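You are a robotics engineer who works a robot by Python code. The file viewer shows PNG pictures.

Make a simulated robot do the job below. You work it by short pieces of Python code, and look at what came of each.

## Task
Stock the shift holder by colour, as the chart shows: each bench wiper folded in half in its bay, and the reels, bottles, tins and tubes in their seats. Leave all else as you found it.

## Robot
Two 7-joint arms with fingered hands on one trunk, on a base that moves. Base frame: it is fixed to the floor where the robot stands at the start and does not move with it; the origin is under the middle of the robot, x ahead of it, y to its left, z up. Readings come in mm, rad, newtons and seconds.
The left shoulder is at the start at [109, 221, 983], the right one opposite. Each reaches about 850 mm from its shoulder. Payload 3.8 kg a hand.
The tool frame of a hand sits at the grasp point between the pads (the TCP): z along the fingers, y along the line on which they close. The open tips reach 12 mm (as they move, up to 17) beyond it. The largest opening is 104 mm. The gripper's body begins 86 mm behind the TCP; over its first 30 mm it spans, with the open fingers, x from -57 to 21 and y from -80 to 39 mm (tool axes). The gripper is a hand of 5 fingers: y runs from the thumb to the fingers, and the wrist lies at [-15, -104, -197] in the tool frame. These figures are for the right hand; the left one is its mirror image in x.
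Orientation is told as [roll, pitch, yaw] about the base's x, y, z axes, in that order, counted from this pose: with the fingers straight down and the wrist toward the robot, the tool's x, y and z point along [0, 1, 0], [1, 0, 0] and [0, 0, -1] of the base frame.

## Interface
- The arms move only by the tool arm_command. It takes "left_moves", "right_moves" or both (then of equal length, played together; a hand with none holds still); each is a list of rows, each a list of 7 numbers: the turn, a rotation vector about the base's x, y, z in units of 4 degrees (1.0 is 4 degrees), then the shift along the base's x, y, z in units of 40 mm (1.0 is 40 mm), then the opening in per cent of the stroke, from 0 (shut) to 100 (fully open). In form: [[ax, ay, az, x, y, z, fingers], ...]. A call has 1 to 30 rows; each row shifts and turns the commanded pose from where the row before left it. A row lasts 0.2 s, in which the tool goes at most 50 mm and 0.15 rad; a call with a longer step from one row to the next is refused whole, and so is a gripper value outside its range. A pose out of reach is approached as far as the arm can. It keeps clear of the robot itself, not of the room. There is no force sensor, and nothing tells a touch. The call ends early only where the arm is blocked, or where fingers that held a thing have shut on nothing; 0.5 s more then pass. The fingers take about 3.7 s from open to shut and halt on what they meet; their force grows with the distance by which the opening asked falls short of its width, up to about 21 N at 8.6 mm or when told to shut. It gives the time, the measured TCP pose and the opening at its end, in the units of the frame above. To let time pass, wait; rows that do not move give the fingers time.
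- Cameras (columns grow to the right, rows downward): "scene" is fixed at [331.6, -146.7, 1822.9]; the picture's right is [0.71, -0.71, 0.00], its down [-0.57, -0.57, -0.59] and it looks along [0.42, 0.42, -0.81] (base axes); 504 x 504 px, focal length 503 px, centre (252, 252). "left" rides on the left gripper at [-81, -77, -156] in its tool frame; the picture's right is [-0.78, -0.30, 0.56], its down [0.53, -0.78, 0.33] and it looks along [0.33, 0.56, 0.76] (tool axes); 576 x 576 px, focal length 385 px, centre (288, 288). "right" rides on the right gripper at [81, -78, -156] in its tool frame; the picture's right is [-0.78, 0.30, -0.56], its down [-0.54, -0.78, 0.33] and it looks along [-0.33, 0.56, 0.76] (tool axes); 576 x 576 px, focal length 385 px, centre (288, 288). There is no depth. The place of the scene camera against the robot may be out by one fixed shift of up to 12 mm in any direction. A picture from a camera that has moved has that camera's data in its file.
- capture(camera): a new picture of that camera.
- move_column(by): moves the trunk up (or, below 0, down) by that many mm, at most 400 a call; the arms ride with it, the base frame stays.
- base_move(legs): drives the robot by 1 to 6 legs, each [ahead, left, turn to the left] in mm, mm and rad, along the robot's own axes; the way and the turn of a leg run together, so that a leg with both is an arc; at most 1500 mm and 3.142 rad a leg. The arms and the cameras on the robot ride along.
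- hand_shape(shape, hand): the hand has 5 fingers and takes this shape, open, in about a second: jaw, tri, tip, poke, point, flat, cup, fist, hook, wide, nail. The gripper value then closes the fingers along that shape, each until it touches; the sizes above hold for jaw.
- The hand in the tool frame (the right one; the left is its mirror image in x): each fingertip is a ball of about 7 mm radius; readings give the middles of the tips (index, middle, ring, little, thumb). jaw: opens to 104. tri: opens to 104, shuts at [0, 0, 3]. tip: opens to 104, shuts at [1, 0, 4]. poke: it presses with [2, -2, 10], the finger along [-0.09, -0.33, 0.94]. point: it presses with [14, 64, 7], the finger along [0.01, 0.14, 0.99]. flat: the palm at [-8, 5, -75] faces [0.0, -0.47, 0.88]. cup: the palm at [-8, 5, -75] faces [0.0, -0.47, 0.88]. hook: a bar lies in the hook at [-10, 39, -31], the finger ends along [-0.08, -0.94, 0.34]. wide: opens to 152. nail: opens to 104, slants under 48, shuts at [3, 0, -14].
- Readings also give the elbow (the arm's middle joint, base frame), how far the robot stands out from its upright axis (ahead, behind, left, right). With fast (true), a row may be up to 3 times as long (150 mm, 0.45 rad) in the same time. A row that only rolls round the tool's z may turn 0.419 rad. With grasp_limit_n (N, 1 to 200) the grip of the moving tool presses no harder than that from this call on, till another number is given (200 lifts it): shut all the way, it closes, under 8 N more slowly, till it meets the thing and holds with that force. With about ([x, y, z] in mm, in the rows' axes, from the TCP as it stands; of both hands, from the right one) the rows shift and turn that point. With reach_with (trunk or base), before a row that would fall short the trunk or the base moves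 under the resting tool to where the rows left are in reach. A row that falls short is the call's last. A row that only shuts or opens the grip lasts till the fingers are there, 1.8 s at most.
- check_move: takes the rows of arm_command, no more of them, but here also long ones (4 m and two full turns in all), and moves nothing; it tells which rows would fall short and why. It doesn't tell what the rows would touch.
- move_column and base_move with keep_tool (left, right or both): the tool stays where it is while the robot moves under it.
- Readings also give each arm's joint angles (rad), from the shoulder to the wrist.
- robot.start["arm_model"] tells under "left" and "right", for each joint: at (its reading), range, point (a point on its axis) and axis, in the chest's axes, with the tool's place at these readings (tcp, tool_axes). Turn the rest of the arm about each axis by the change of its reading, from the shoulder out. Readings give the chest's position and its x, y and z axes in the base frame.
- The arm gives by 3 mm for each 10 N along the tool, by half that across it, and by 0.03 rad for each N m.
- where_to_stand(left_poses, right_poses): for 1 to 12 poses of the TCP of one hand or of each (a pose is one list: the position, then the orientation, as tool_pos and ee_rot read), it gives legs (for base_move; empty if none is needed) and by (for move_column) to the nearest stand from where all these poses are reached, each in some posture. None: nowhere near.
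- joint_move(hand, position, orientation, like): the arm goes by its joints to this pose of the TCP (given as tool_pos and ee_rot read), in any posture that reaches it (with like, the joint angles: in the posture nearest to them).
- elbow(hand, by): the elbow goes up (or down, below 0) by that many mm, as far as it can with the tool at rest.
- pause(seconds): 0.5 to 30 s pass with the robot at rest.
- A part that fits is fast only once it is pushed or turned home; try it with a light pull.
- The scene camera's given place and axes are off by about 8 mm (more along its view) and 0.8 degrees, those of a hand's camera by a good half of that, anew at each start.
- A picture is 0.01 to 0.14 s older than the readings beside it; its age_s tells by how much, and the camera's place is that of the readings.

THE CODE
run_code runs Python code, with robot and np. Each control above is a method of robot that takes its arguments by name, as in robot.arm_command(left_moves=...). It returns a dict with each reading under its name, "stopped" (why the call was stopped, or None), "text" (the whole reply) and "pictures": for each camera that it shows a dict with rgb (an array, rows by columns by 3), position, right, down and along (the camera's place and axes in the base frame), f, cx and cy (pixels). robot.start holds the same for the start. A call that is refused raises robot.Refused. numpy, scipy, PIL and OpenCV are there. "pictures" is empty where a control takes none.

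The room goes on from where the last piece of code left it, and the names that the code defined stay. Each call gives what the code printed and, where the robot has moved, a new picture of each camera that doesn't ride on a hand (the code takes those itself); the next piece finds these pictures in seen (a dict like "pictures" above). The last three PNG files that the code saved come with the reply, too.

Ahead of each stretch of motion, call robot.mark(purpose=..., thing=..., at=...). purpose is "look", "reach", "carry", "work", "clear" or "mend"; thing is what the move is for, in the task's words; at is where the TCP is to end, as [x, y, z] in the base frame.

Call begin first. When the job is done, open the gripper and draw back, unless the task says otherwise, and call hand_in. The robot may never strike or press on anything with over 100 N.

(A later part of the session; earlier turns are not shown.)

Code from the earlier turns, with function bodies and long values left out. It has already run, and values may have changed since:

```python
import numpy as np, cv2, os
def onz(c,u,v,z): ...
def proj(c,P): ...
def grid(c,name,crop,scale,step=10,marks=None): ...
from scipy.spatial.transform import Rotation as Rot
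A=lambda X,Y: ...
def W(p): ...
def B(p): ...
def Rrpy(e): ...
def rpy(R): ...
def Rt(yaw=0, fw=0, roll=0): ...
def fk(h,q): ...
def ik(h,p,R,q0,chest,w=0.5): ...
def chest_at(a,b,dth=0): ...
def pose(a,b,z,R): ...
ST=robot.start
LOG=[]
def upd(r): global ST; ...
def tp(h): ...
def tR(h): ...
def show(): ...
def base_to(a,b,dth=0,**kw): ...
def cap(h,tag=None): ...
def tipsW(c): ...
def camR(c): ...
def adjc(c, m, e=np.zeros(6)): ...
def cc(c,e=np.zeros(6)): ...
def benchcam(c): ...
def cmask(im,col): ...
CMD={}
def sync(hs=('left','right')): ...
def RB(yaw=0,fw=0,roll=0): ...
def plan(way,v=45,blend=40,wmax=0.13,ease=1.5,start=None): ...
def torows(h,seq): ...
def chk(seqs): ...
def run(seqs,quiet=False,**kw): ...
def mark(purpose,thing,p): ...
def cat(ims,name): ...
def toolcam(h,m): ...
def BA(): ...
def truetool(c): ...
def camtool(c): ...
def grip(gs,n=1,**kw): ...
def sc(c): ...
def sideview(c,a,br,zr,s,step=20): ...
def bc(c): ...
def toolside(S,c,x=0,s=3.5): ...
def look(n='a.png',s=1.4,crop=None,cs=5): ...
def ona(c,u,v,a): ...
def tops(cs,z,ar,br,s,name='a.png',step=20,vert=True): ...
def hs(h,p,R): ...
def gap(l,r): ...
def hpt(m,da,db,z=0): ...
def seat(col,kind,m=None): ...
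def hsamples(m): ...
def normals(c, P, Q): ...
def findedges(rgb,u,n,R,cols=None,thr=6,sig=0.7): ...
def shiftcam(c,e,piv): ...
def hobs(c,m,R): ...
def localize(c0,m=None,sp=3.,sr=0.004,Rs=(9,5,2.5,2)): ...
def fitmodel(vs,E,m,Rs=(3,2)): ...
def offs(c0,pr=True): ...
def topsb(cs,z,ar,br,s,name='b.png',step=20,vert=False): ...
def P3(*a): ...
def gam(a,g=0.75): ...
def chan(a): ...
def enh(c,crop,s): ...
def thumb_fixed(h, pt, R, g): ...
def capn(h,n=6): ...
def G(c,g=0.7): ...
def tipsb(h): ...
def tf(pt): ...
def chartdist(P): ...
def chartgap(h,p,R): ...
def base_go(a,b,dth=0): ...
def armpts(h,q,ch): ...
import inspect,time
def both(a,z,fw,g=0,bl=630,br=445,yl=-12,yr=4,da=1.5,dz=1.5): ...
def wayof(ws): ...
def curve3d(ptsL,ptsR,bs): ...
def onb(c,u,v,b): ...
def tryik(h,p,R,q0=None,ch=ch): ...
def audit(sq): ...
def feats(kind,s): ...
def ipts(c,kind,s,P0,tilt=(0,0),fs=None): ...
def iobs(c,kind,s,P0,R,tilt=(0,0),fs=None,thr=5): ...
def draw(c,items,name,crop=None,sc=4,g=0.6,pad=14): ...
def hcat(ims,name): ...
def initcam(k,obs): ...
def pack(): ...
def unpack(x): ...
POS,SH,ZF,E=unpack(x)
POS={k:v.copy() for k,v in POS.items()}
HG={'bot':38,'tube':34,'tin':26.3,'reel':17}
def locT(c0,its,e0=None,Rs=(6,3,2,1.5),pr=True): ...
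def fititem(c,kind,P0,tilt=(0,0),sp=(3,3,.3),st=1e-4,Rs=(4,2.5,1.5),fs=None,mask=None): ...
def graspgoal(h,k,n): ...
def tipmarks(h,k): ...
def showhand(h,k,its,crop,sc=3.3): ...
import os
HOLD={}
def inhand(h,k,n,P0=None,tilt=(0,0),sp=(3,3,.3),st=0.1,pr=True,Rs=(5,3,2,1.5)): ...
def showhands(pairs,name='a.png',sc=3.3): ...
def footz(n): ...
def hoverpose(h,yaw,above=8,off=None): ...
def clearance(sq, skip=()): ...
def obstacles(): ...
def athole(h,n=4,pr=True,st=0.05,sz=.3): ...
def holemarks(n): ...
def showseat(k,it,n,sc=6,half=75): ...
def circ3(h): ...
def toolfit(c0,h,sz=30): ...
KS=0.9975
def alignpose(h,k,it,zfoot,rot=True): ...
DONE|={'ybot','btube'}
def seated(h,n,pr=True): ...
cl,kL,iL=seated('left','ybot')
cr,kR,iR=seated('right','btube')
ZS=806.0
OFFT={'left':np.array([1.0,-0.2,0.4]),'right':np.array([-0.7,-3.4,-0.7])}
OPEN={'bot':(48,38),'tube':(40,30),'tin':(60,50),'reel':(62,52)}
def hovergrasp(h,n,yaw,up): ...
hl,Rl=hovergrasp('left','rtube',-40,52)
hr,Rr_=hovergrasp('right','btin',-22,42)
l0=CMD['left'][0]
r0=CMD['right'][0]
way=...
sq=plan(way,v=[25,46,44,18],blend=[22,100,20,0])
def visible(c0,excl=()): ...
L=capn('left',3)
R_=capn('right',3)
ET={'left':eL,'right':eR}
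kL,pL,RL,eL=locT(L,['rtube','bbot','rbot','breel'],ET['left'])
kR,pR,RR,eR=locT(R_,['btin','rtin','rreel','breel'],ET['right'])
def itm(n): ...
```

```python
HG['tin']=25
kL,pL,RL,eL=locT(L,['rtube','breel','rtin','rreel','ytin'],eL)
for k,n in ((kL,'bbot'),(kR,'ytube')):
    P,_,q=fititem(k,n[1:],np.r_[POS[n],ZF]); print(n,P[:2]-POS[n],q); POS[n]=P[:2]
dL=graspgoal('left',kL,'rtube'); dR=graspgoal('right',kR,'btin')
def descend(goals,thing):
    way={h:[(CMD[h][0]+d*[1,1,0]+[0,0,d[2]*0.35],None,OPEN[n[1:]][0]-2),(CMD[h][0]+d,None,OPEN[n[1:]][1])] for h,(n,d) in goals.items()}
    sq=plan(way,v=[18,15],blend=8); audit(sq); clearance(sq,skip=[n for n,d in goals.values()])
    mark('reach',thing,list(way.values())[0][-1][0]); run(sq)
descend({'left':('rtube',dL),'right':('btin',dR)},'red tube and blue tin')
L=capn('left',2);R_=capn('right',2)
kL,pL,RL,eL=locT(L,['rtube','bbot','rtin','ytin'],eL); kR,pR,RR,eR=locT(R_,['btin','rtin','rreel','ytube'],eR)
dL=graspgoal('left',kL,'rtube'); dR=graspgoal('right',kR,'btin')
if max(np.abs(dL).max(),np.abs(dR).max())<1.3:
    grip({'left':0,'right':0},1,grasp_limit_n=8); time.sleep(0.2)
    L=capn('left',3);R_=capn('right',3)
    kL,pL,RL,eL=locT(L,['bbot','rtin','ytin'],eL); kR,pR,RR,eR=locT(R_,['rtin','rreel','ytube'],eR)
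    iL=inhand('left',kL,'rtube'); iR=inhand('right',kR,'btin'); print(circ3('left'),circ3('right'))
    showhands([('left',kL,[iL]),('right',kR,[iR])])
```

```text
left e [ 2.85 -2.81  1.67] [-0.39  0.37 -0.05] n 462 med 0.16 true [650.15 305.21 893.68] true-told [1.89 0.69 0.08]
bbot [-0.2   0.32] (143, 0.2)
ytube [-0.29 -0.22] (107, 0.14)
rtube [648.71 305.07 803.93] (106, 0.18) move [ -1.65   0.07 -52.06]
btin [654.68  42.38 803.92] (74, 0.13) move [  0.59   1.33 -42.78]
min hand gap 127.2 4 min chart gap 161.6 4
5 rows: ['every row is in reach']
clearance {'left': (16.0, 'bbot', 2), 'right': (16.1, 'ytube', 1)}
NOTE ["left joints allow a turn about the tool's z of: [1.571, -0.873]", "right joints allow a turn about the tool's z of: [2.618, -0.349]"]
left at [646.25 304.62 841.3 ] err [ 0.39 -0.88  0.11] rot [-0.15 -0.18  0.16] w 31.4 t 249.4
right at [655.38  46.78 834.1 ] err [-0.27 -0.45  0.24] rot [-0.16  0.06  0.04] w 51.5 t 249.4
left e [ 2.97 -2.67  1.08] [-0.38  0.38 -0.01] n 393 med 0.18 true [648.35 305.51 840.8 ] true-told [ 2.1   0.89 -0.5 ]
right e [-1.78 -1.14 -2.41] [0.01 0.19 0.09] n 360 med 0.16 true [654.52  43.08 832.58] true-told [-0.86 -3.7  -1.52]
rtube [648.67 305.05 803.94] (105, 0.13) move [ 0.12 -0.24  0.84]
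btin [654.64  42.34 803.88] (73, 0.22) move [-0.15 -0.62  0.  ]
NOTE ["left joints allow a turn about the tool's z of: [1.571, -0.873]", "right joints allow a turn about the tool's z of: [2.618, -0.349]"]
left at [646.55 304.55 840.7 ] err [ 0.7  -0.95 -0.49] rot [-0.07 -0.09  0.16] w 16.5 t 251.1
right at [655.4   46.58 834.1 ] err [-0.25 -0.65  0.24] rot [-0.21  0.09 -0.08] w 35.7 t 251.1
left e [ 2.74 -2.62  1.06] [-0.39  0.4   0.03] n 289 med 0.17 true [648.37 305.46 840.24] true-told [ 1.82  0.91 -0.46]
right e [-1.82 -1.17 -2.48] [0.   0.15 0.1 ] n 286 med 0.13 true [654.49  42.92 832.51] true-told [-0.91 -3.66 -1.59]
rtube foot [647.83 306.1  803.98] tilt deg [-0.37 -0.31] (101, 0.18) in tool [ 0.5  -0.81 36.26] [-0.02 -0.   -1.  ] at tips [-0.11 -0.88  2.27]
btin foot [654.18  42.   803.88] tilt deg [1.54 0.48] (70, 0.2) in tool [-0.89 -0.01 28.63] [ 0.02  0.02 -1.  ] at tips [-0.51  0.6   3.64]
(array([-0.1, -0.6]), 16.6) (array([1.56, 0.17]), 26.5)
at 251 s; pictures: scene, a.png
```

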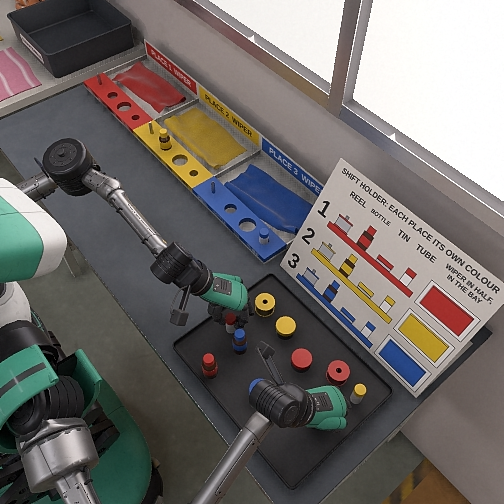

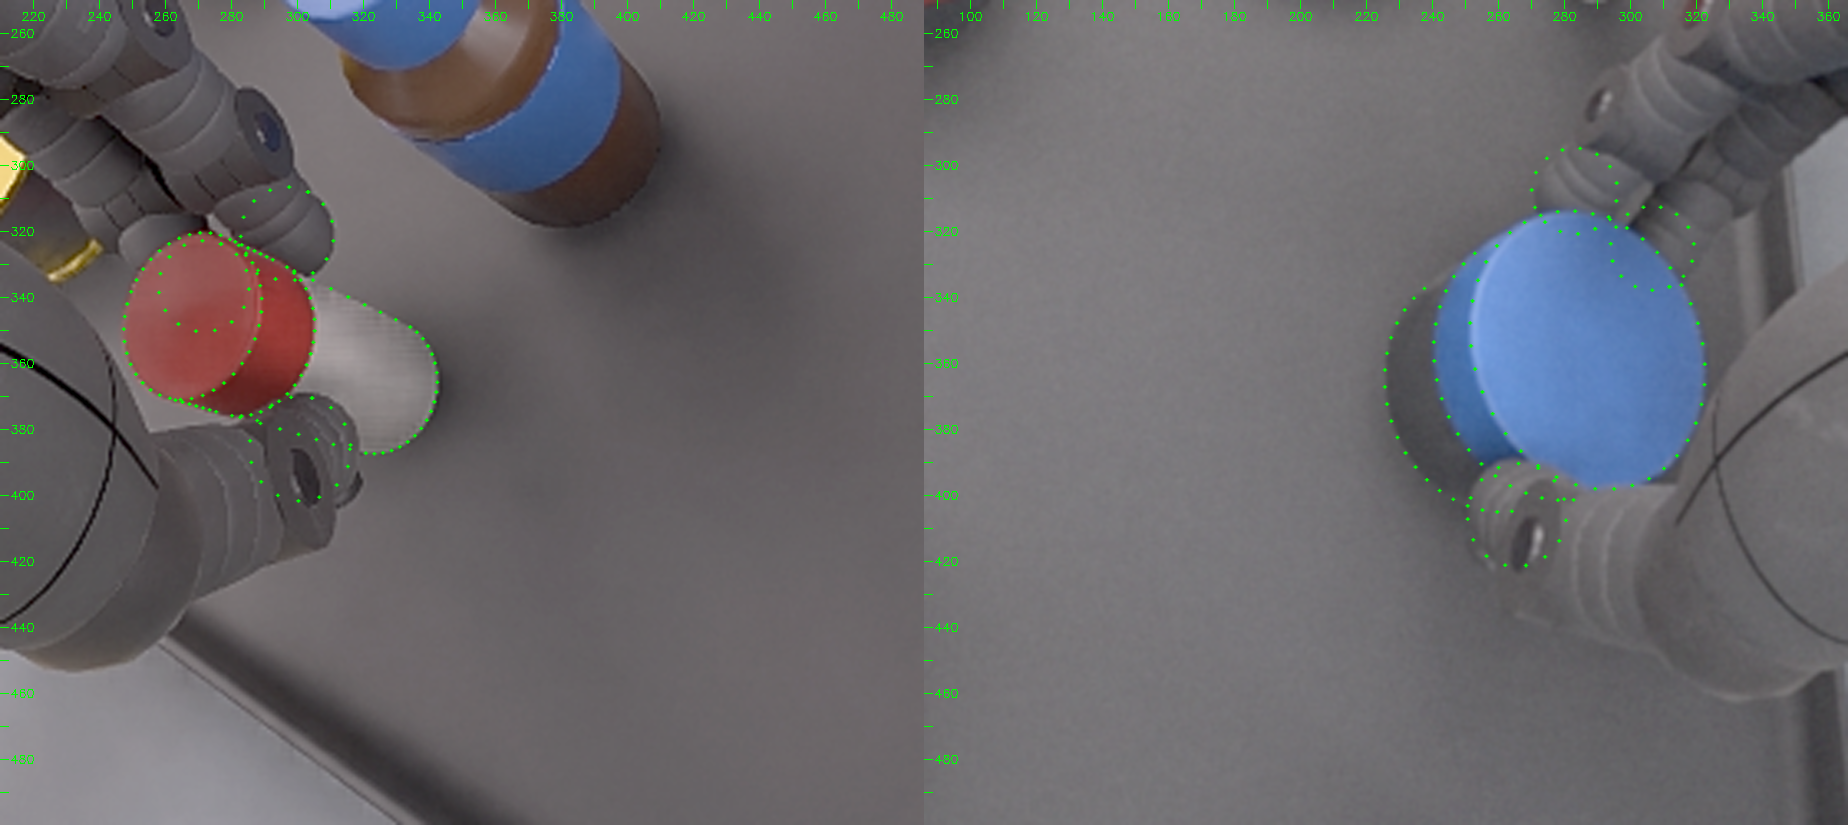

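```python
OFF={'left':np.array([-1.8,3.7,-2.2]),'right':np.array([.9,-4.0,1.9])}
def obstacles():
    o={}
    for n in POS:
        k=n[1:]; r=max(SH[k]['rc'],SH[k].get('rb',0))
        o[n]=(seat(n[0],k)[:2],(822.3 if k=='reel' else ZS)+SH[k]['h'],r) if n in DONE else (POS[n],ZF+SH[k]['h'],r)
    for c in 'byr': o[c+'pin']=(seat(c,'reel')[:2],862.2,4)
    return o
def dense(sq,m=4):
    out={}
    for h,s in sq.items():
        s=[tuple(CMD[h])]+list(s); out[h]=[(s[i][0]*(1-t)+s[i+1][0]*t,s[i+1][1],s[i+1][2]) for i in range(len(s)-1) for t in np.arange(1,m+1)/m]
    return out
pl,Rl=hoverpose('left',12,7); pr_,Rr_=hoverpose('right',8,7); print(pl,pr_)
l0=CMD['left'][0]; r0=CMD['right'][0]
way={'left':[(l0+[0,0,25],None,0),(l0+[0,30,72],None,0),((725,830,925),RB(-8),0),(pl+[0,0,42],Rl,0),(pl,Rl,0)],
     'right':[(r0+[0,0,25],None,0),(r0+[8,12,88],None,0),((765,375,930),RB(-4),0),(pr_+[0,0,58],Rr_,0),(pr_,Rr_,0)]}
sq=plan(way,v=[15,30,47,42,18],blend=[10,30,110,22,0]); audit(sq); clearance(dense(sq))
```

```text
[ 857.27 1018.93  867.76] [851.53 503.85 856.03]
min hand gap 127.2 0 min chart gap 94.5 16
24 rows: ['every row is in reach']
clearance {'left': (16.7, 'bbot', 0), 'right': (22.6, 'ytube', 10)}
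at 251 s; pictures: scene
```

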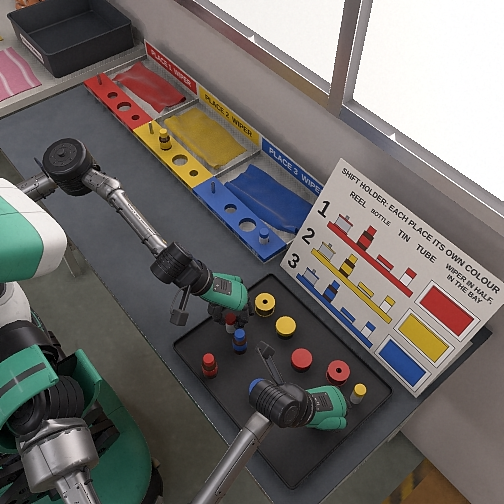

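```python
mark('carry','red tube and blue tin',pl)
run(sq); time.sleep(0.3)
cl,kL,iL=athole('left'); cr,kR,iR=athole('right'); print(circ3('left'),circ3('right'))
hcat([showseat(kL,iL,'rtube'),showseat(kR,iR,'btin')],'a.png')
cat([grid(cl,'b.png',(0,0,576,576),1.4,20),grid(cr,'b.png',(0,0,576,576),1.4,20)],'b.png')
```

```text
STOPPED stopped in row 8 (right hand): the held thing left the tool; the commanded pose is now the measured one
NOTE ["left joints allow a turn about the tool's z of: [2.443, -2.443]", "right joints allow a turn about the tool's z of: [2.094, -0.524]", 'stopped in row 8 (right hand): the held thing left the tool; the commanded pose is now the measured one']
left at [668.38 475.52 916.6 ] err [-188.89 -543.41   48.84] rot [  0.99  -0.46 -43.07] w 16.1 t 253.2
right at [692.31 148.85 924.5 ] err [-159.22 -355.01   68.47] rot [ -0.76   1.46 -24.86] w 11.6 t 253.2
rtube foot [668.83 478.13 880.3 ] tilt deg [-0.42 -0.27] (99, 0.15) in tool [ 0.54 -0.61 36.22] [-0.02  0.   -1.  ] at tips [-0.01 -0.58  2.23]
left loc (154, 0.11) true-told [ 0.7   2.18 -0.07] slip [ 0.04  0.2  -0.04] | foot-seat [-185.81 -544.17   58.  ]
numpy/_core/fromnumeric.py:3860: RuntimeWarning: Mean of empty slice.
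  return _methods._mean(a, axis=axis, dtype=dtype,
numpy/_core/_methods.py:144: RuntimeWarning: invalid value encountered in scalar divide
  ret = ret.dtype.type(ret / rcount)
btin foot [692.91 146.73 897.06] tilt deg [0.76 0.66] (18, 0.39) in tool [-0.62 -0.65 28.62] [ 0.01  0.01 -1.  ] at tips [-0.27 -0.28  3.62]
right loc (0, nan) true-told [ 1.25 -1.65  1.18] slip [ 0.27 -0.64 -0.02] | foot-seat [-160.26 -352.77   74.76]
(array([1.19, 0.33]), 16.28) (array([0.03, 0.7 ]), 14.2)
at 253 s; pictures: scene, a.png, b.png
```

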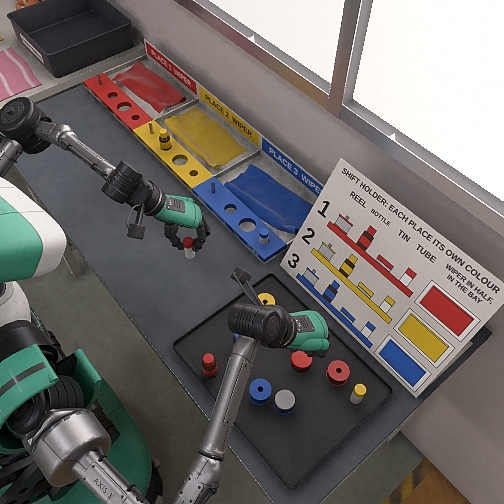

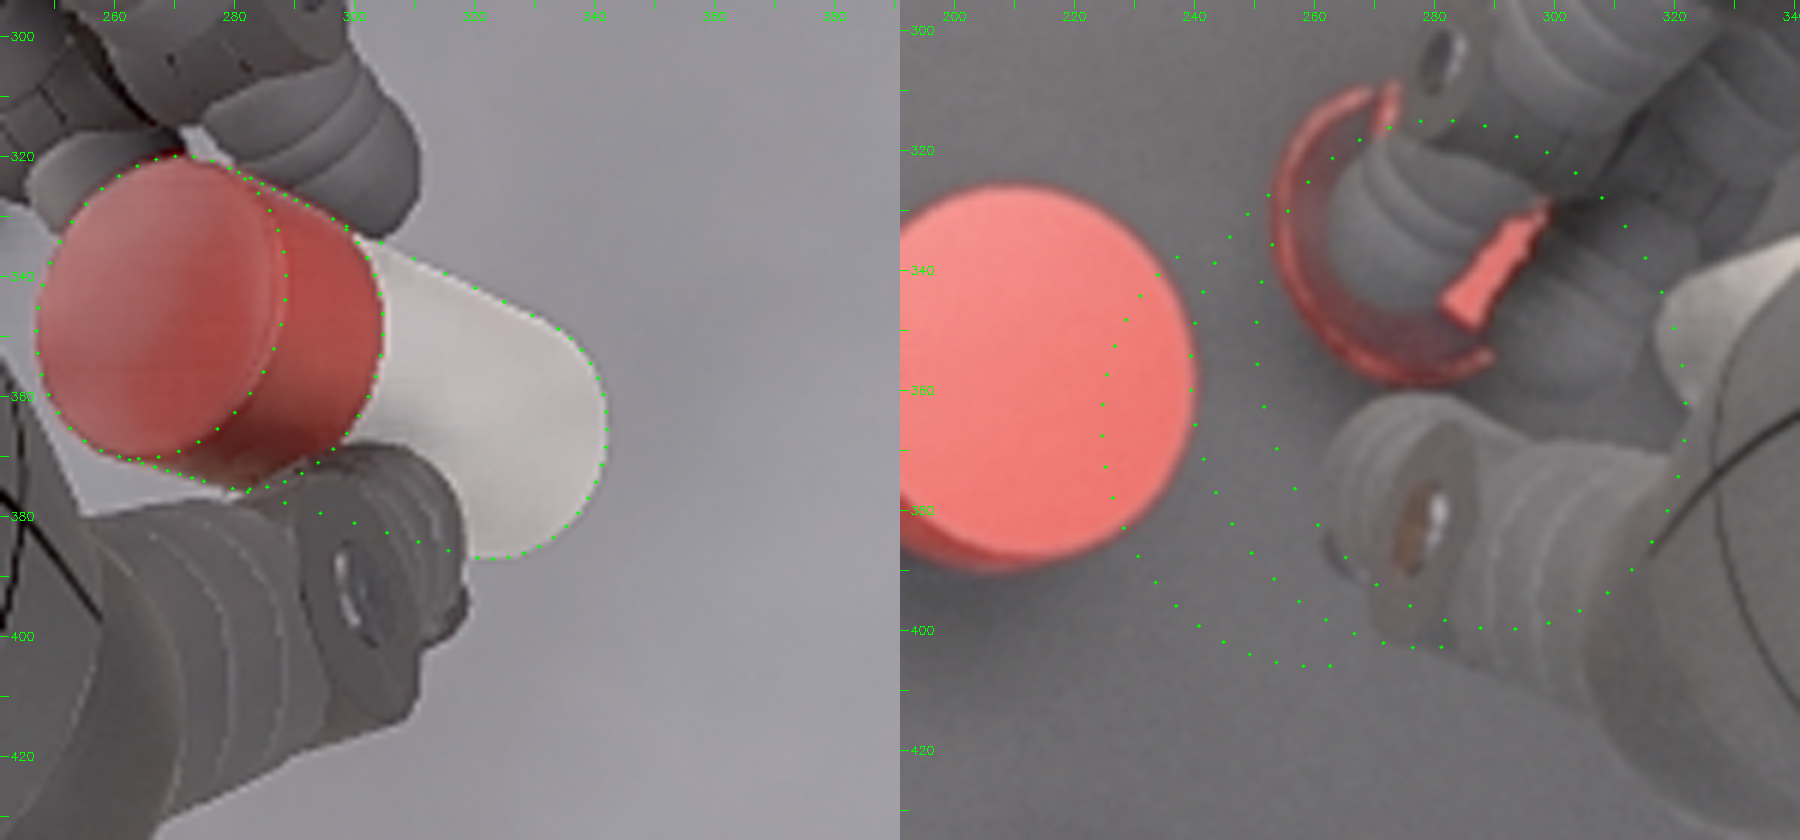

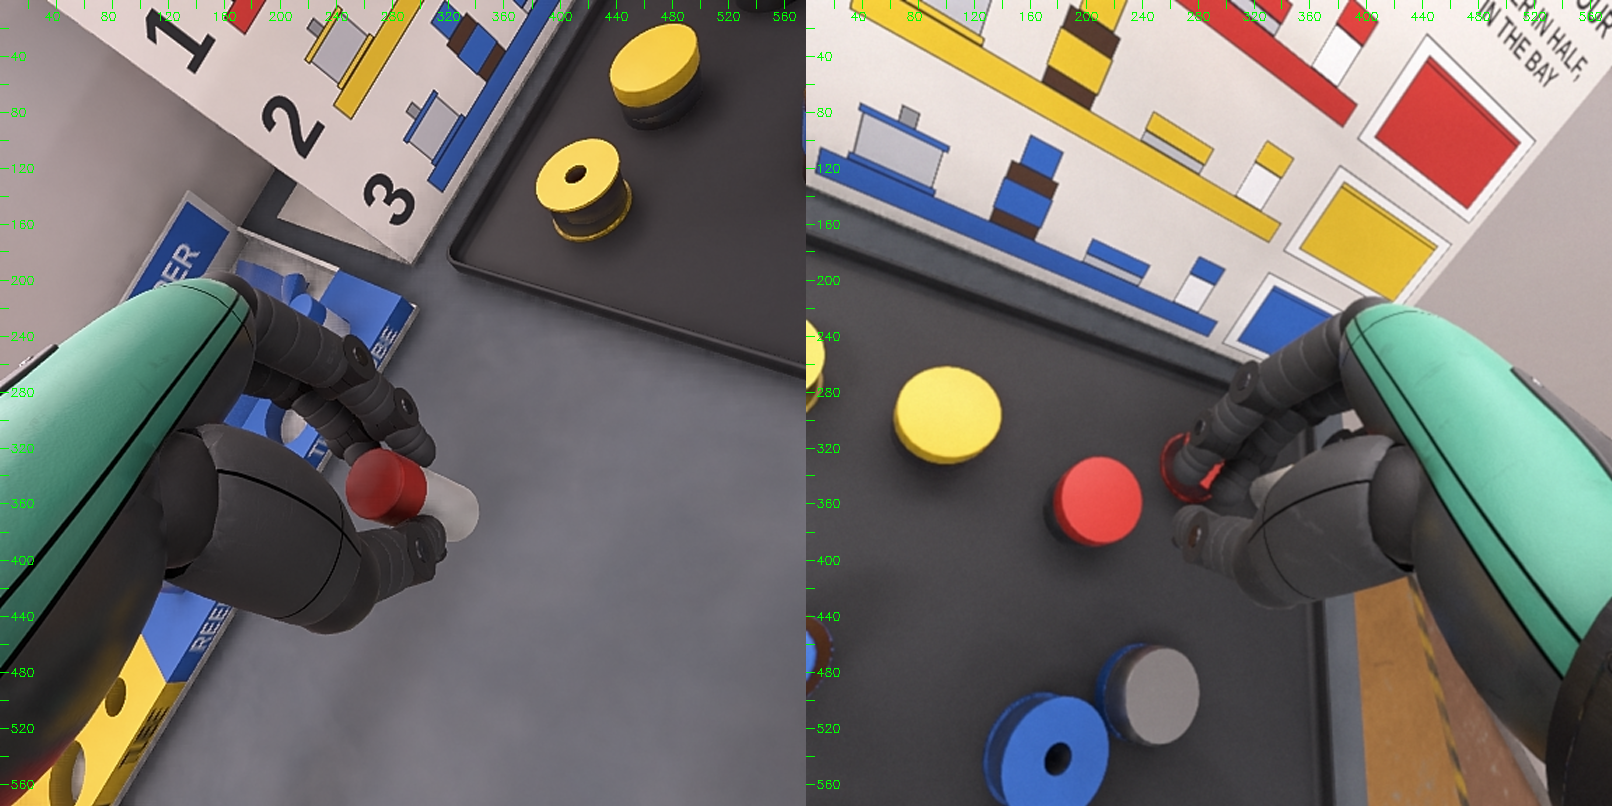

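```python
sync(); HOLD.pop('right',None); show()
_feats=feats
def feats(kind,s):
    if kind=='nit': return [('top',s['h'],s['rb']),('near',s['h']-s['zc'],s['rc']),('near',0,s['rc'])]
    return _feats(kind,s)
SH['nit']=dict(SH['tin'])
R_=capn('right',4); kR,pR,RR,eR=locT(R_,['rtin','ytin','breel'],[-1,0,-1,0,0.003,0.001])
P0=onz(kR,(1162-806)/1.4,695/1.4,834); P0[2]=ZF; print(P0)
P,t,q=fititem(kR,'nit',P0,Rs=(5,3,2,1.5)); print('tin',P,q)
POS['bnit']=P[:2]; POS.pop('btin')
for n in ('breel','rtin','ytin'):
    Q,_,q=fititem(kR,n[1:],np.r_[POS[n],ZF]); print(n,Q[:2]-POS[n],q)
S=capn('scene',4); cS=bc(S)
its=[n for n in POS if n not in DONE and n!='rtube']
hcat([draw(kR,[itm('bnit'),itm('breel')],'a.png',sc=5,crop=(110,430,310,576)),draw(cS,[itm(n) for n in its],'a.png',sc=4.5)],'a.png')
```

```text
t 253.2 base [163.27 546.03] 0.15
left [668.38 475.52 916.6 ] [  0.    -0.17 -31.07] w 16.1 q [ 2.24  0.46 -1.49  1.92  1.38 -1.31  0.99] el [ 532.  865. 1068.]
right [692.31 148.85 924.5 ] [  0.     0.   -16.86] w 11.6 q [ 2.45  1.51 -1.68  2.03 -1.82  1.48 -2.36] el [ 313.   30. 1002.]
right e [-1.06 -1.27 -1.05] [-0.11  0.3  -0.09] n 233 med 0.12 true [692.51 145.93 924.62] true-told [ 0.19 -2.92  0.12]
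[625.   106.36 803.95]
tin [625.9  105.26 803.92] (66, 0.42)
breel [0.03 0.01] (94, 0.09)
rtin [-0.01  0.  ] (73, 0.09)
ytin [-0.07 -0.03] (66, 0.18)
at 253 s; pictures: a.png
```

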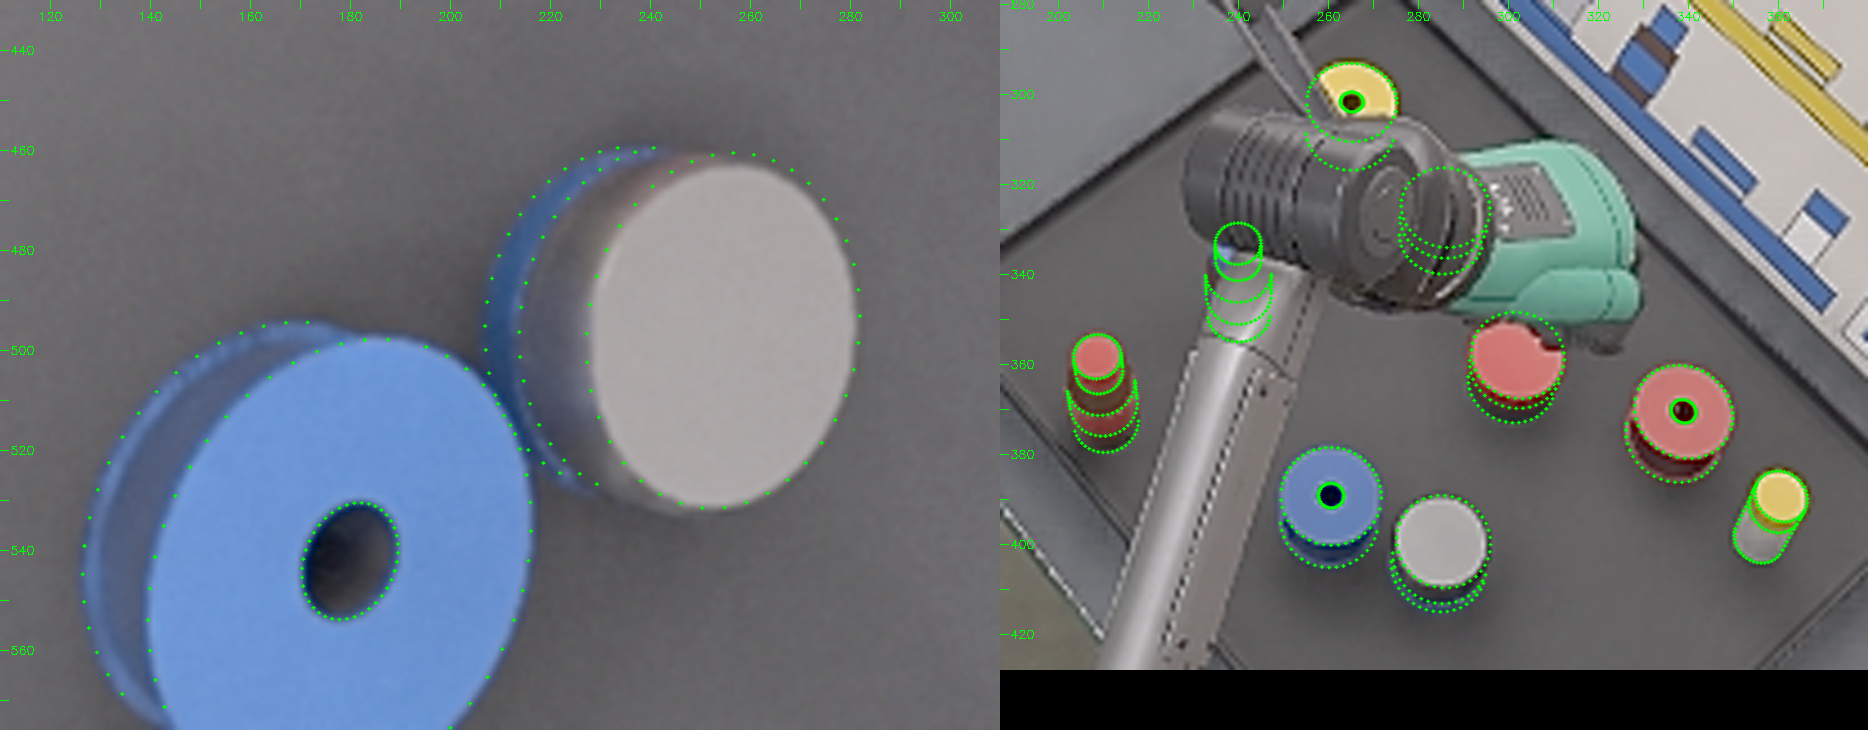

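```python
for l in LOG[-4:]: print(l['time'],l['right_width'],np.array(l['right_fingertips'])[[0,1,4]].tolist(),l['right_fingertips'][2])
SH['nit']['rb']=19.9
P,t,q=fititem(kR,'nit',np.r_[POS['bnit'],ZF],Rs=(3,2,1.5)); print('tin',P,q); POS['bnit']=P[:2]
def Rax(ax,deg): return Rot.from_rotvec(np.radians(deg)*np.array(ax,float)/np.linalg.norm(ax)).as_matrix()
def hand_R(h,phi,tilt=0,yaw=0):
    # tool z toward the other hand; phi: turn of tool y from ahead toward up; tilt: axis rises toward the left
    R=RB(0,0,90 if h=='right' else -90)
    return Rax([0,0,1],yaw)@Rax([1,0,0],tilt)@Rax([0,-1,0],phi)@R
def follow(h,q,p0,R0,p1,R1,n=12):
    mg=9;rv=Rot.from_matrix(R1@R0.T).as_rotvec();em=0
    for t in np.linspace(0,1,n+1)[1:]:
        q,e,el,m=tryik(h,p0+(p1-p0)*t,Rot.from_rotvec(rv*t).as_matrix()@R0,q); mg=min(mg,m); em=max(em,e)
    return q,em,el,mg
C=np.array([700,520,1000.])
qL=np.array([1.93,1.12,-1.38,1.24,1.27,-1.15,0.41])
for phi in (-90,-60,-45,-30,0,30,45,60,90):
    print(phi,'R',*follow('right',np.array(ST['right_joint angles']),np.array([640,130,920.]),RB(-8),C,hand_R('right',phi)))
    print(phi,'L',*follow('left',qL,np.array([854,1022,900.]),RB(12),C,hand_R('left',phi)))
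```

```text
248.0 61.6 [[7.9, 37.7, 3.6], [-9.2, 38.6, 4.0], [0.3, -37.6, 3.5]] [-24.7, -6.8, -55.6]
249.4 51.5 [[9.0, 33.2, 3.7], [-9.1, 33.3, 4.4], [-0.4, -32.8, 2.5]] [-24.7, -6.8, -55.6]
251.1 35.7 [[9.0, 25.6, 4.0], [-8.2, 24.8, 4.4], [0.4, -26.3, 3.1]] [-24.4, -6.6, -61.6]
253.2 11.6 [[8.5, 12.1, 4.3], [-9.2, 11.5, 4.4], [-0.2, -13.5, 2.5]] [-24.0, -7.7, -55.2]
tin [625.28 105.36 803.92] (77, 0.36)
-90 R [ 2.27  0.98 -1.65  1.81 -0.68  1.05 -0.85] 0 [ 450.  100. 1045.] 0.37
-90 L [ 1.9   0.81 -1.19  1.8   2.13 -1.14  2.55] 0 [494. 959. 988.] 0.28
-60 R [ 2.3   1.1  -1.69  2.04 -0.97  0.71 -1.04] 0 [ 420.   77. 1038.] 0.42
-60 L [ 1.89  0.93 -1.23  2.03  1.81 -0.84  2.39] 0 [469. 985. 986.] 0.49
-45 R [ 2.31  1.16 -1.74  2.13 -1.14  0.52 -1.12] 0 [ 407.   69. 1033.] 0.38
-45 L [ 1.86  0.98 -1.25  2.12  1.59 -0.69  2.34] 0 [458. 994. 980.] 0.39
-30 R [ 2.32  1.19 -1.82  2.2  -1.38  0.32 -1.14] 0 [ 399.   64. 1028.] 0.31
-30 L [ 1.77  1.01 -1.23  2.19  1.3  -0.55  2.34] 0 [ 450. 1000.  966.] 0.32
0 R [ 2.52  1.16 -2.2   2.25 -1.07 -0.22 -1.93] 0 [ 397.   67. 1047.] 0.25
0 L [ 1.31  0.94 -0.91  2.23  0.76 -0.38  2.15] 0 [438. 990. 888.] 0.28
30 R [ 0.86  0.86 -0.51  2.15 -1.02  0.18 -2.98] 0.1 [391. 113. 820.] 0.02
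30 L [ 1.32  0.95 -1.06  2.14  1.82  0.15  0.58] 0 [438. 989. 886.] 0.36
45 R [ 2.41  0.98 -2.33  2.06 -1.63 -0.87 -2.1 ] 30.1 [ 441.   94. 1049.] 0.02
45 L [ 0.89  0.63 -0.58  2.05  2.4  -0.22 -0.49] 0 [418. 925. 784.] 0.41
60 R [ 2.36  0.91 -2.32  1.95 -1.75 -1.05 -2.21] 54.4 [ 458.  107. 1047.] 0.02
60 L [ 0.88  0.54 -0.55  1.94  2.68 -0.42 -1.02] 0 [423. 905. 773.] 0.16
90 R [ 2.1   0.87 -2.04  1.71 -2.13 -1.23 -2.38] 49.3 [ 481.  120. 1007.] 0.02
90 L [ 1.    0.46 -0.57  1.7   2.83 -0.83 -1.57] 0 [453. 882. 783.] 0.02
at 253 s; pictures: none, as the robot has not moved
```

```python
pl,Rl=hoverpose('left',12,7)
way={'left':[((728,830,925),RB(-8),0),(pl+[0,0,42],Rl,0),(pl,Rl,0)]}
sq=plan(way,v=[47,42,18],blend=[110,22,0]); audit(sq); clearance(dense(sq))
mark('carry','red tube',pl)
run(sq); time.sleep(0.3)
cl,kL,iL=athole('left')
hcat([showseat(kL,iL,'rtube'),grid(cl,'a.png',(0,0,576,576),1.45,20)],'a.png')
```

```text
min hand gap 189.8 0 min chart gap 172.6 0
17 rows: ['every row is in reach']
clearance {'left': (34.8, 'ypin', 49)}
NOTE ["left joints allow a turn about the tool's z of: [0.873, -1.571]"]
left at [ 857.6  1019.43  867.5 ] err [ 0.62  0.67 -0.23] rot [ 0.25 -0.01  0.13] w 16.1 t 257.4
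rtube foot [ 853.17 1023.69  828.32] tilt deg [0.09 0.26] (100, 0.17) in tool [ 0.56 -0.6  36.2 ] [-0.01  0.   -1.  ] at tips [ 0.18 -0.52  2.2 ]
left loc (137, 0.1) true-told [-3.85  4.39 -2.98] slip [ 0.02  0.02 -0.02] | foot-seat [-1.47  1.39  6.02]
at 257 s; pictures: scene, a.png
```

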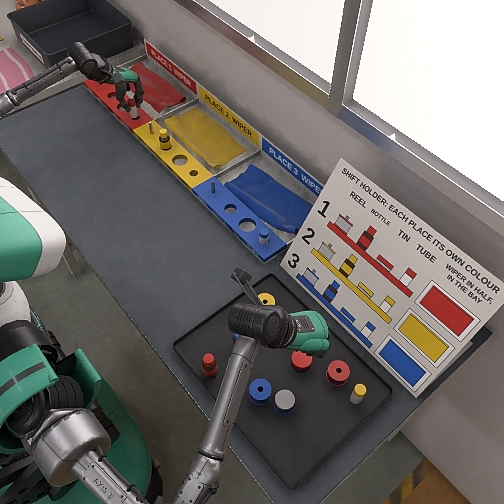

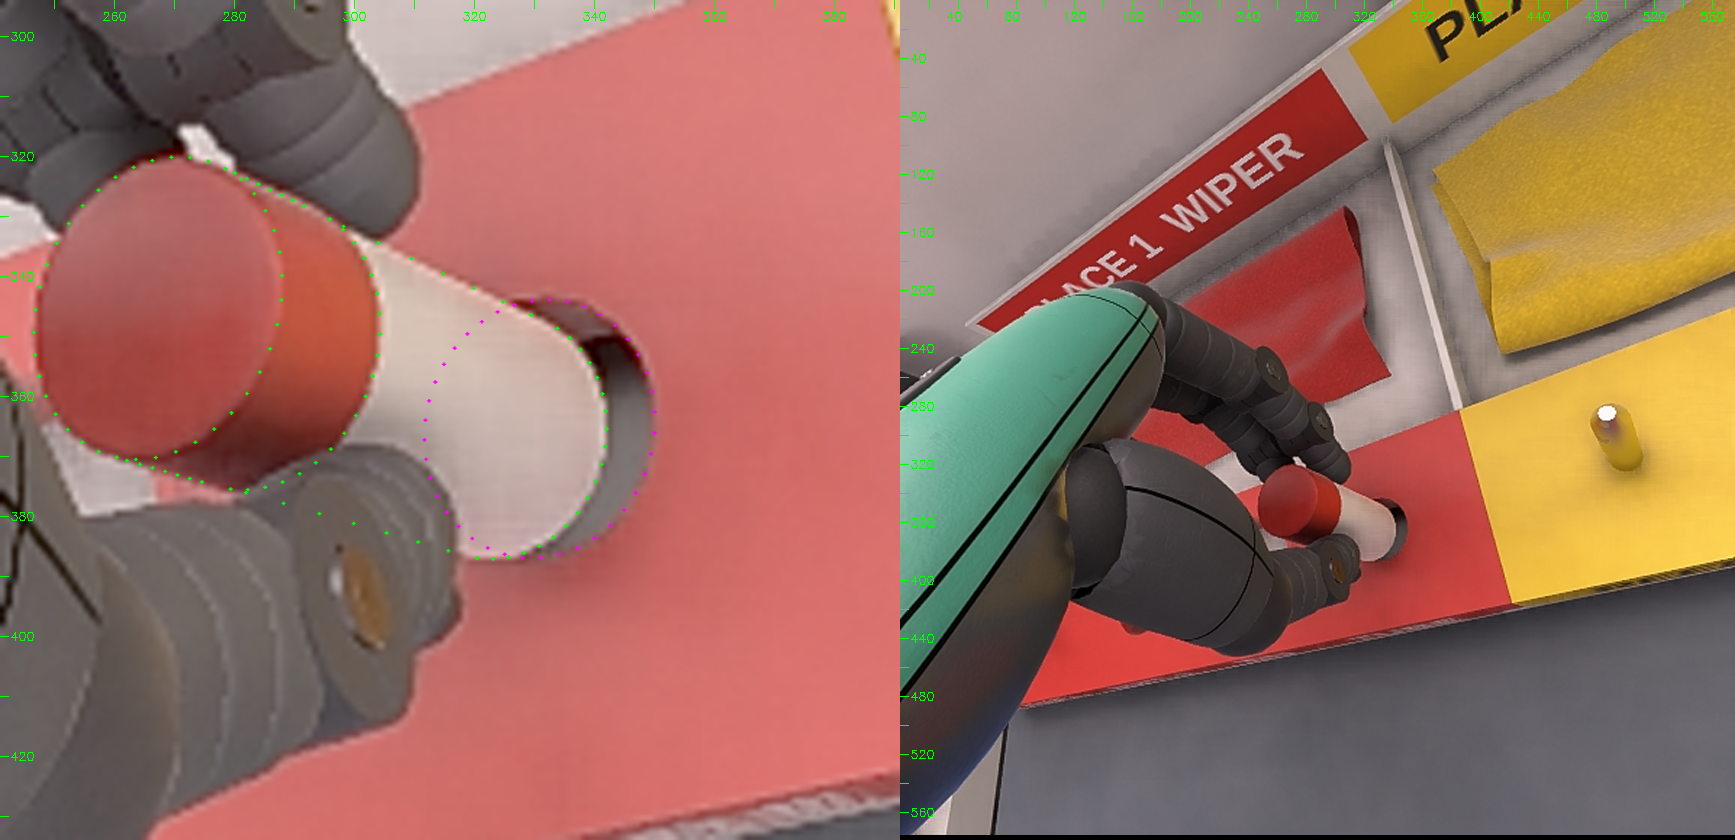

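```python
def capfit(h,n=2):
    # where the held item's upper part sits in the tool now, against where it sat
    c0=capn(h,n); k=bc(c0); p,R=truetool(k); H=HOLD[h]; u=R@H['u']; kind=H['n'][1:]
    fs={'bot':[0,1,3,5],'tube':[0,1,3],'tin':[0,1],'reel':[0,1,2],'nit':[0]}[kind]
    P,t,q=fititem(k,kind,p+R@H['P'],u[:2]/u[2],(5,5,5),.02,(5,3,1.5),fs); u2=np.r_[t,1];u2/=np.linalg.norm(u2); hh=SH[kind]['h']
    d=R.T@(P+u2*hh-p)-(H['P']+H['u']*hh); print(h,'top moved in tool',d,q); return d,q,c0
def centre(st,zf,thing):
    # st: {hand:(k,it)}
    A={h:alignpose(h,k,it,zf[h] if isinstance(zf,dict) else zf,rot=np.linalg.norm(it[3])>0.012) for h,(k,it) in st.items()}
    sq=plan({h:[(a[0],a[1],0)] for h,a in A.items()},v=5,ease=1); mark('carry',thing,list(A.values())[0][0]); run(sq,quiet=True); time.sleep(0.2)
    return {h:athole(h,3)[1:] for h in st}
def push_in(st,zend,thing,v=6):
    way={}
    for h,(k,it) in st.items():
        foot=k['position']+(it[2]-k['position'])*KS
        p,R=alignpose(h,k,it,foot[2]-0.7,rot=False); way[h]=[(p,R,0),(p-[0,0,4],R,0),(p-[0,0,foot[2]-0.7-zend[h]],R,0)]
    first={h:[w[0]] for h,w in way.items()}
    rest=plan({h:w[1:] for h,w in way.items()},v=[3.5,v],blend=2,ease=1,start={h:list(w[0]) for h,w in way.items()})
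    sq={h:first[h]+rest[h] for h in way}; mark('carry',thing,list(way.values())[0][-1][0]); run(sq)
st=centre({'left':(kL,iL)},824.6,'red tube')
hcat([showseat(*st['left'],'rtube')],'a.png')
if all(np.linalg.norm((it[2]-seat(HOLD[h]['n'][0],HOLD[h]['n'][1:]))[:2])<1.5 for h,(k,it) in st.items()):
    push_in(st,{'left':ZS+0.3},'red tube')
    d,q,c0=capfit('left')
    if np.abs(d).max()<2.5:
        mark('clear','red tube',CMD['left'][0]); grip({'left':36},1); DONE.add('rtube'); HOLD.pop('left')
        cl,kL,iL=seated('left','rtube'); hcat([showseat(kL,iL,'rtube',5,90)],'b.png')
```

```text
left foot-seat [-1.61  1.17  6.48]
NOTE ["left joints allow a turn about the tool's z of: [0.873, -1.571]"]
rtube foot [ 854.44 1023.1   824.35] tilt deg [0.07 0.27] (99, 0.18) in tool [ 0.57 -0.6  36.19] [-0.01  0.   -1.  ] at tips [ 0.16 -0.51  2.19]
left loc (136, 0.09) true-told [-4.07  4.37 -2.86] slip [ 0.   -0.01 -0.01] | foot-seat [-0.2   0.8   2.05]
left foot-seat [-0.34  0.57  2.52]
NOTE ["left joints allow a turn about the tool's z of: [0.873, -1.571]"]
left at [ 859.59 1017.72  844.9 ] err [ 0.64  0.71 -0.13] rot [ 0.13 -0.03  0.13] w 16.1 t 259.4
left top moved in tool [-0.32 -0.29 -0.53] (72, 0.24)
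NOTE ["left joints allow a turn about the tool's z of: [0.873, -1.571]"]
left at [ 859.49 1017.71  845.1 ] err [0.54 0.7  0.07] rot [ 0.13 -0.03  0.13] w 38.2 t 261.1
rtube foot-seat [-0.03 -0.65  2.02] tilt [ 0.23 -0.06] (74, 0.19) (122, 0.1)
at 261 s; pictures: scene, a.png, b.png
```

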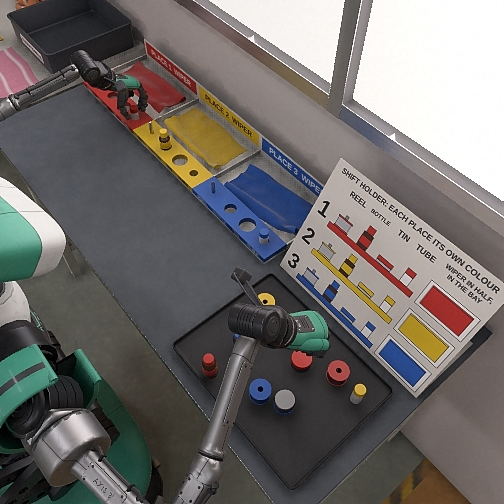

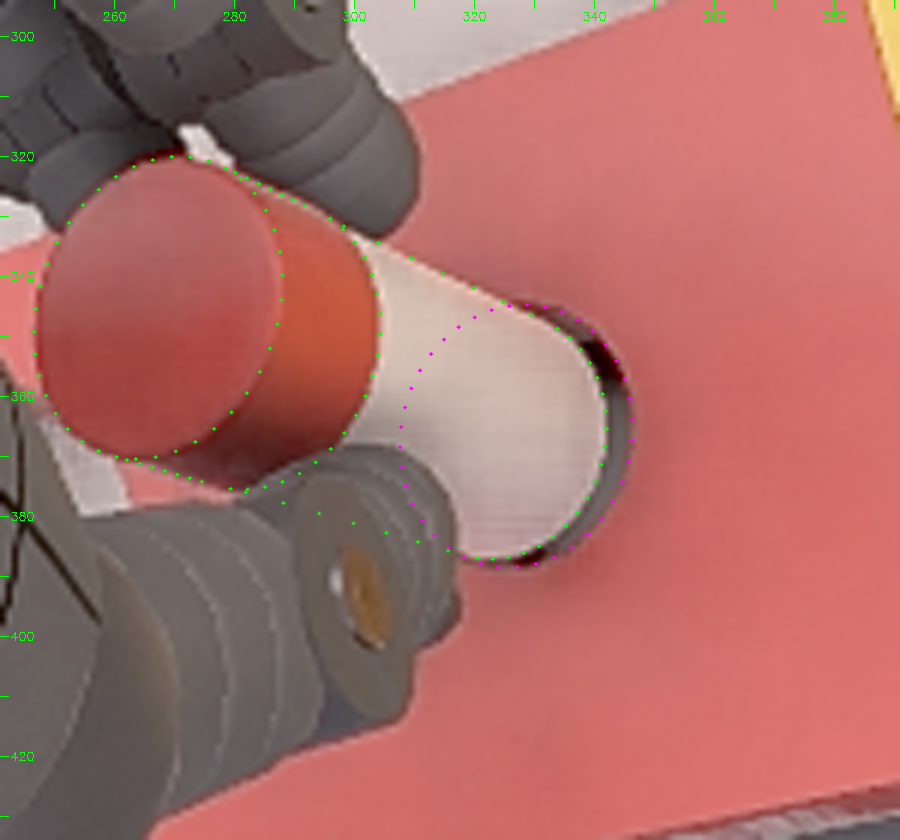

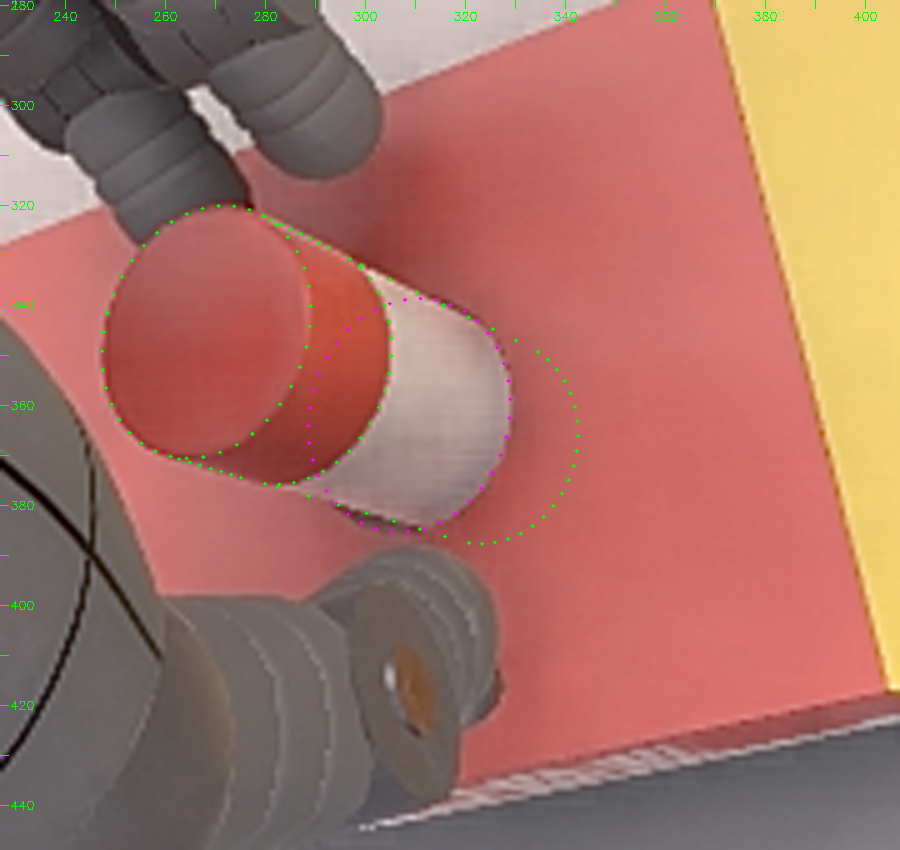

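```python
HG['nit']=18; OPEN['nit']=(58,50); OFFT['right']=np.array([-0.8,-3.7,-1.0])
hr,Rr_=hovergrasp('right','bnit',-7,42)
l0=CMD['left'][0]
way={'left':[(l0+[0,0,45],None,40),(l0+[0,0,62],None,45),(l0+[-4,-4,72],None,50)],
     'right':[(hr+[12,8,50],RB(-9),45),(hr+[0,0,22],Rr_,56),(hr,Rr_,58)]}
sq=plan(way,v=[14,12,12],blend=[20,10,0]); audit(sq); clearance(dense(sq),skip=('rtube',)); print([round(s[2]) for s in sq['right']])
mark('mend','blue tin',hr)
run(sq); time.sleep(0.5)
R_=capn('right',3); print(visible(R_))
kR,pR,RR,eR=locT(R_,['rtin','rreel','breel'],eR)
dR=graspgoal('right',kR,'bnit')
hcat([showhand('right',kR,[itm('bnit'),itm('breel')],(20,250,366,540),3)],'a.png'); os.remove('t.png')
```

```text
min hand gap 664.6 0 min chart gap 175.5 0
11 rows: ['every row is in reach']
clearance {'left': (68.6, 'ypin', 0), 'right': (25.6, 'bnit', 43)}
[3, 11, 21, 30, 39, 46, 51, 55, 57, 58, 58]
NOTE ["left joints allow a turn about the tool's z of: [0.873, -1.396]", "right joints allow a turn about the tool's z of: [1.222, -0.175]"]
left at [ 855.2  1013.55  916.9 ] err [ 0.25  0.53 -0.13] rot [ 0.26 -0.06  0.13] w 51.1 t 263.8
right at [625.72 109.54 868.7 ] err [-0.06  0.45  0.05] rot [ 0.1  -0.13 -0.24] w 58.5 t 263.8
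['rreel', 'breel', 'ytin', 'rtin', 'ytube', 'bnit']
right e [-1.94 -0.93 -1.57] [-0.11  0.23  0.01] n 275 med 0.15 true [624.71 105.89 868.35] true-told [-1.02 -3.66 -0.35]
bnit [625.05 105.33 803.92] (70, 0.35) move [  0.04  -0.51 -42.73]
at 264 s; pictures: scene, a.png
```

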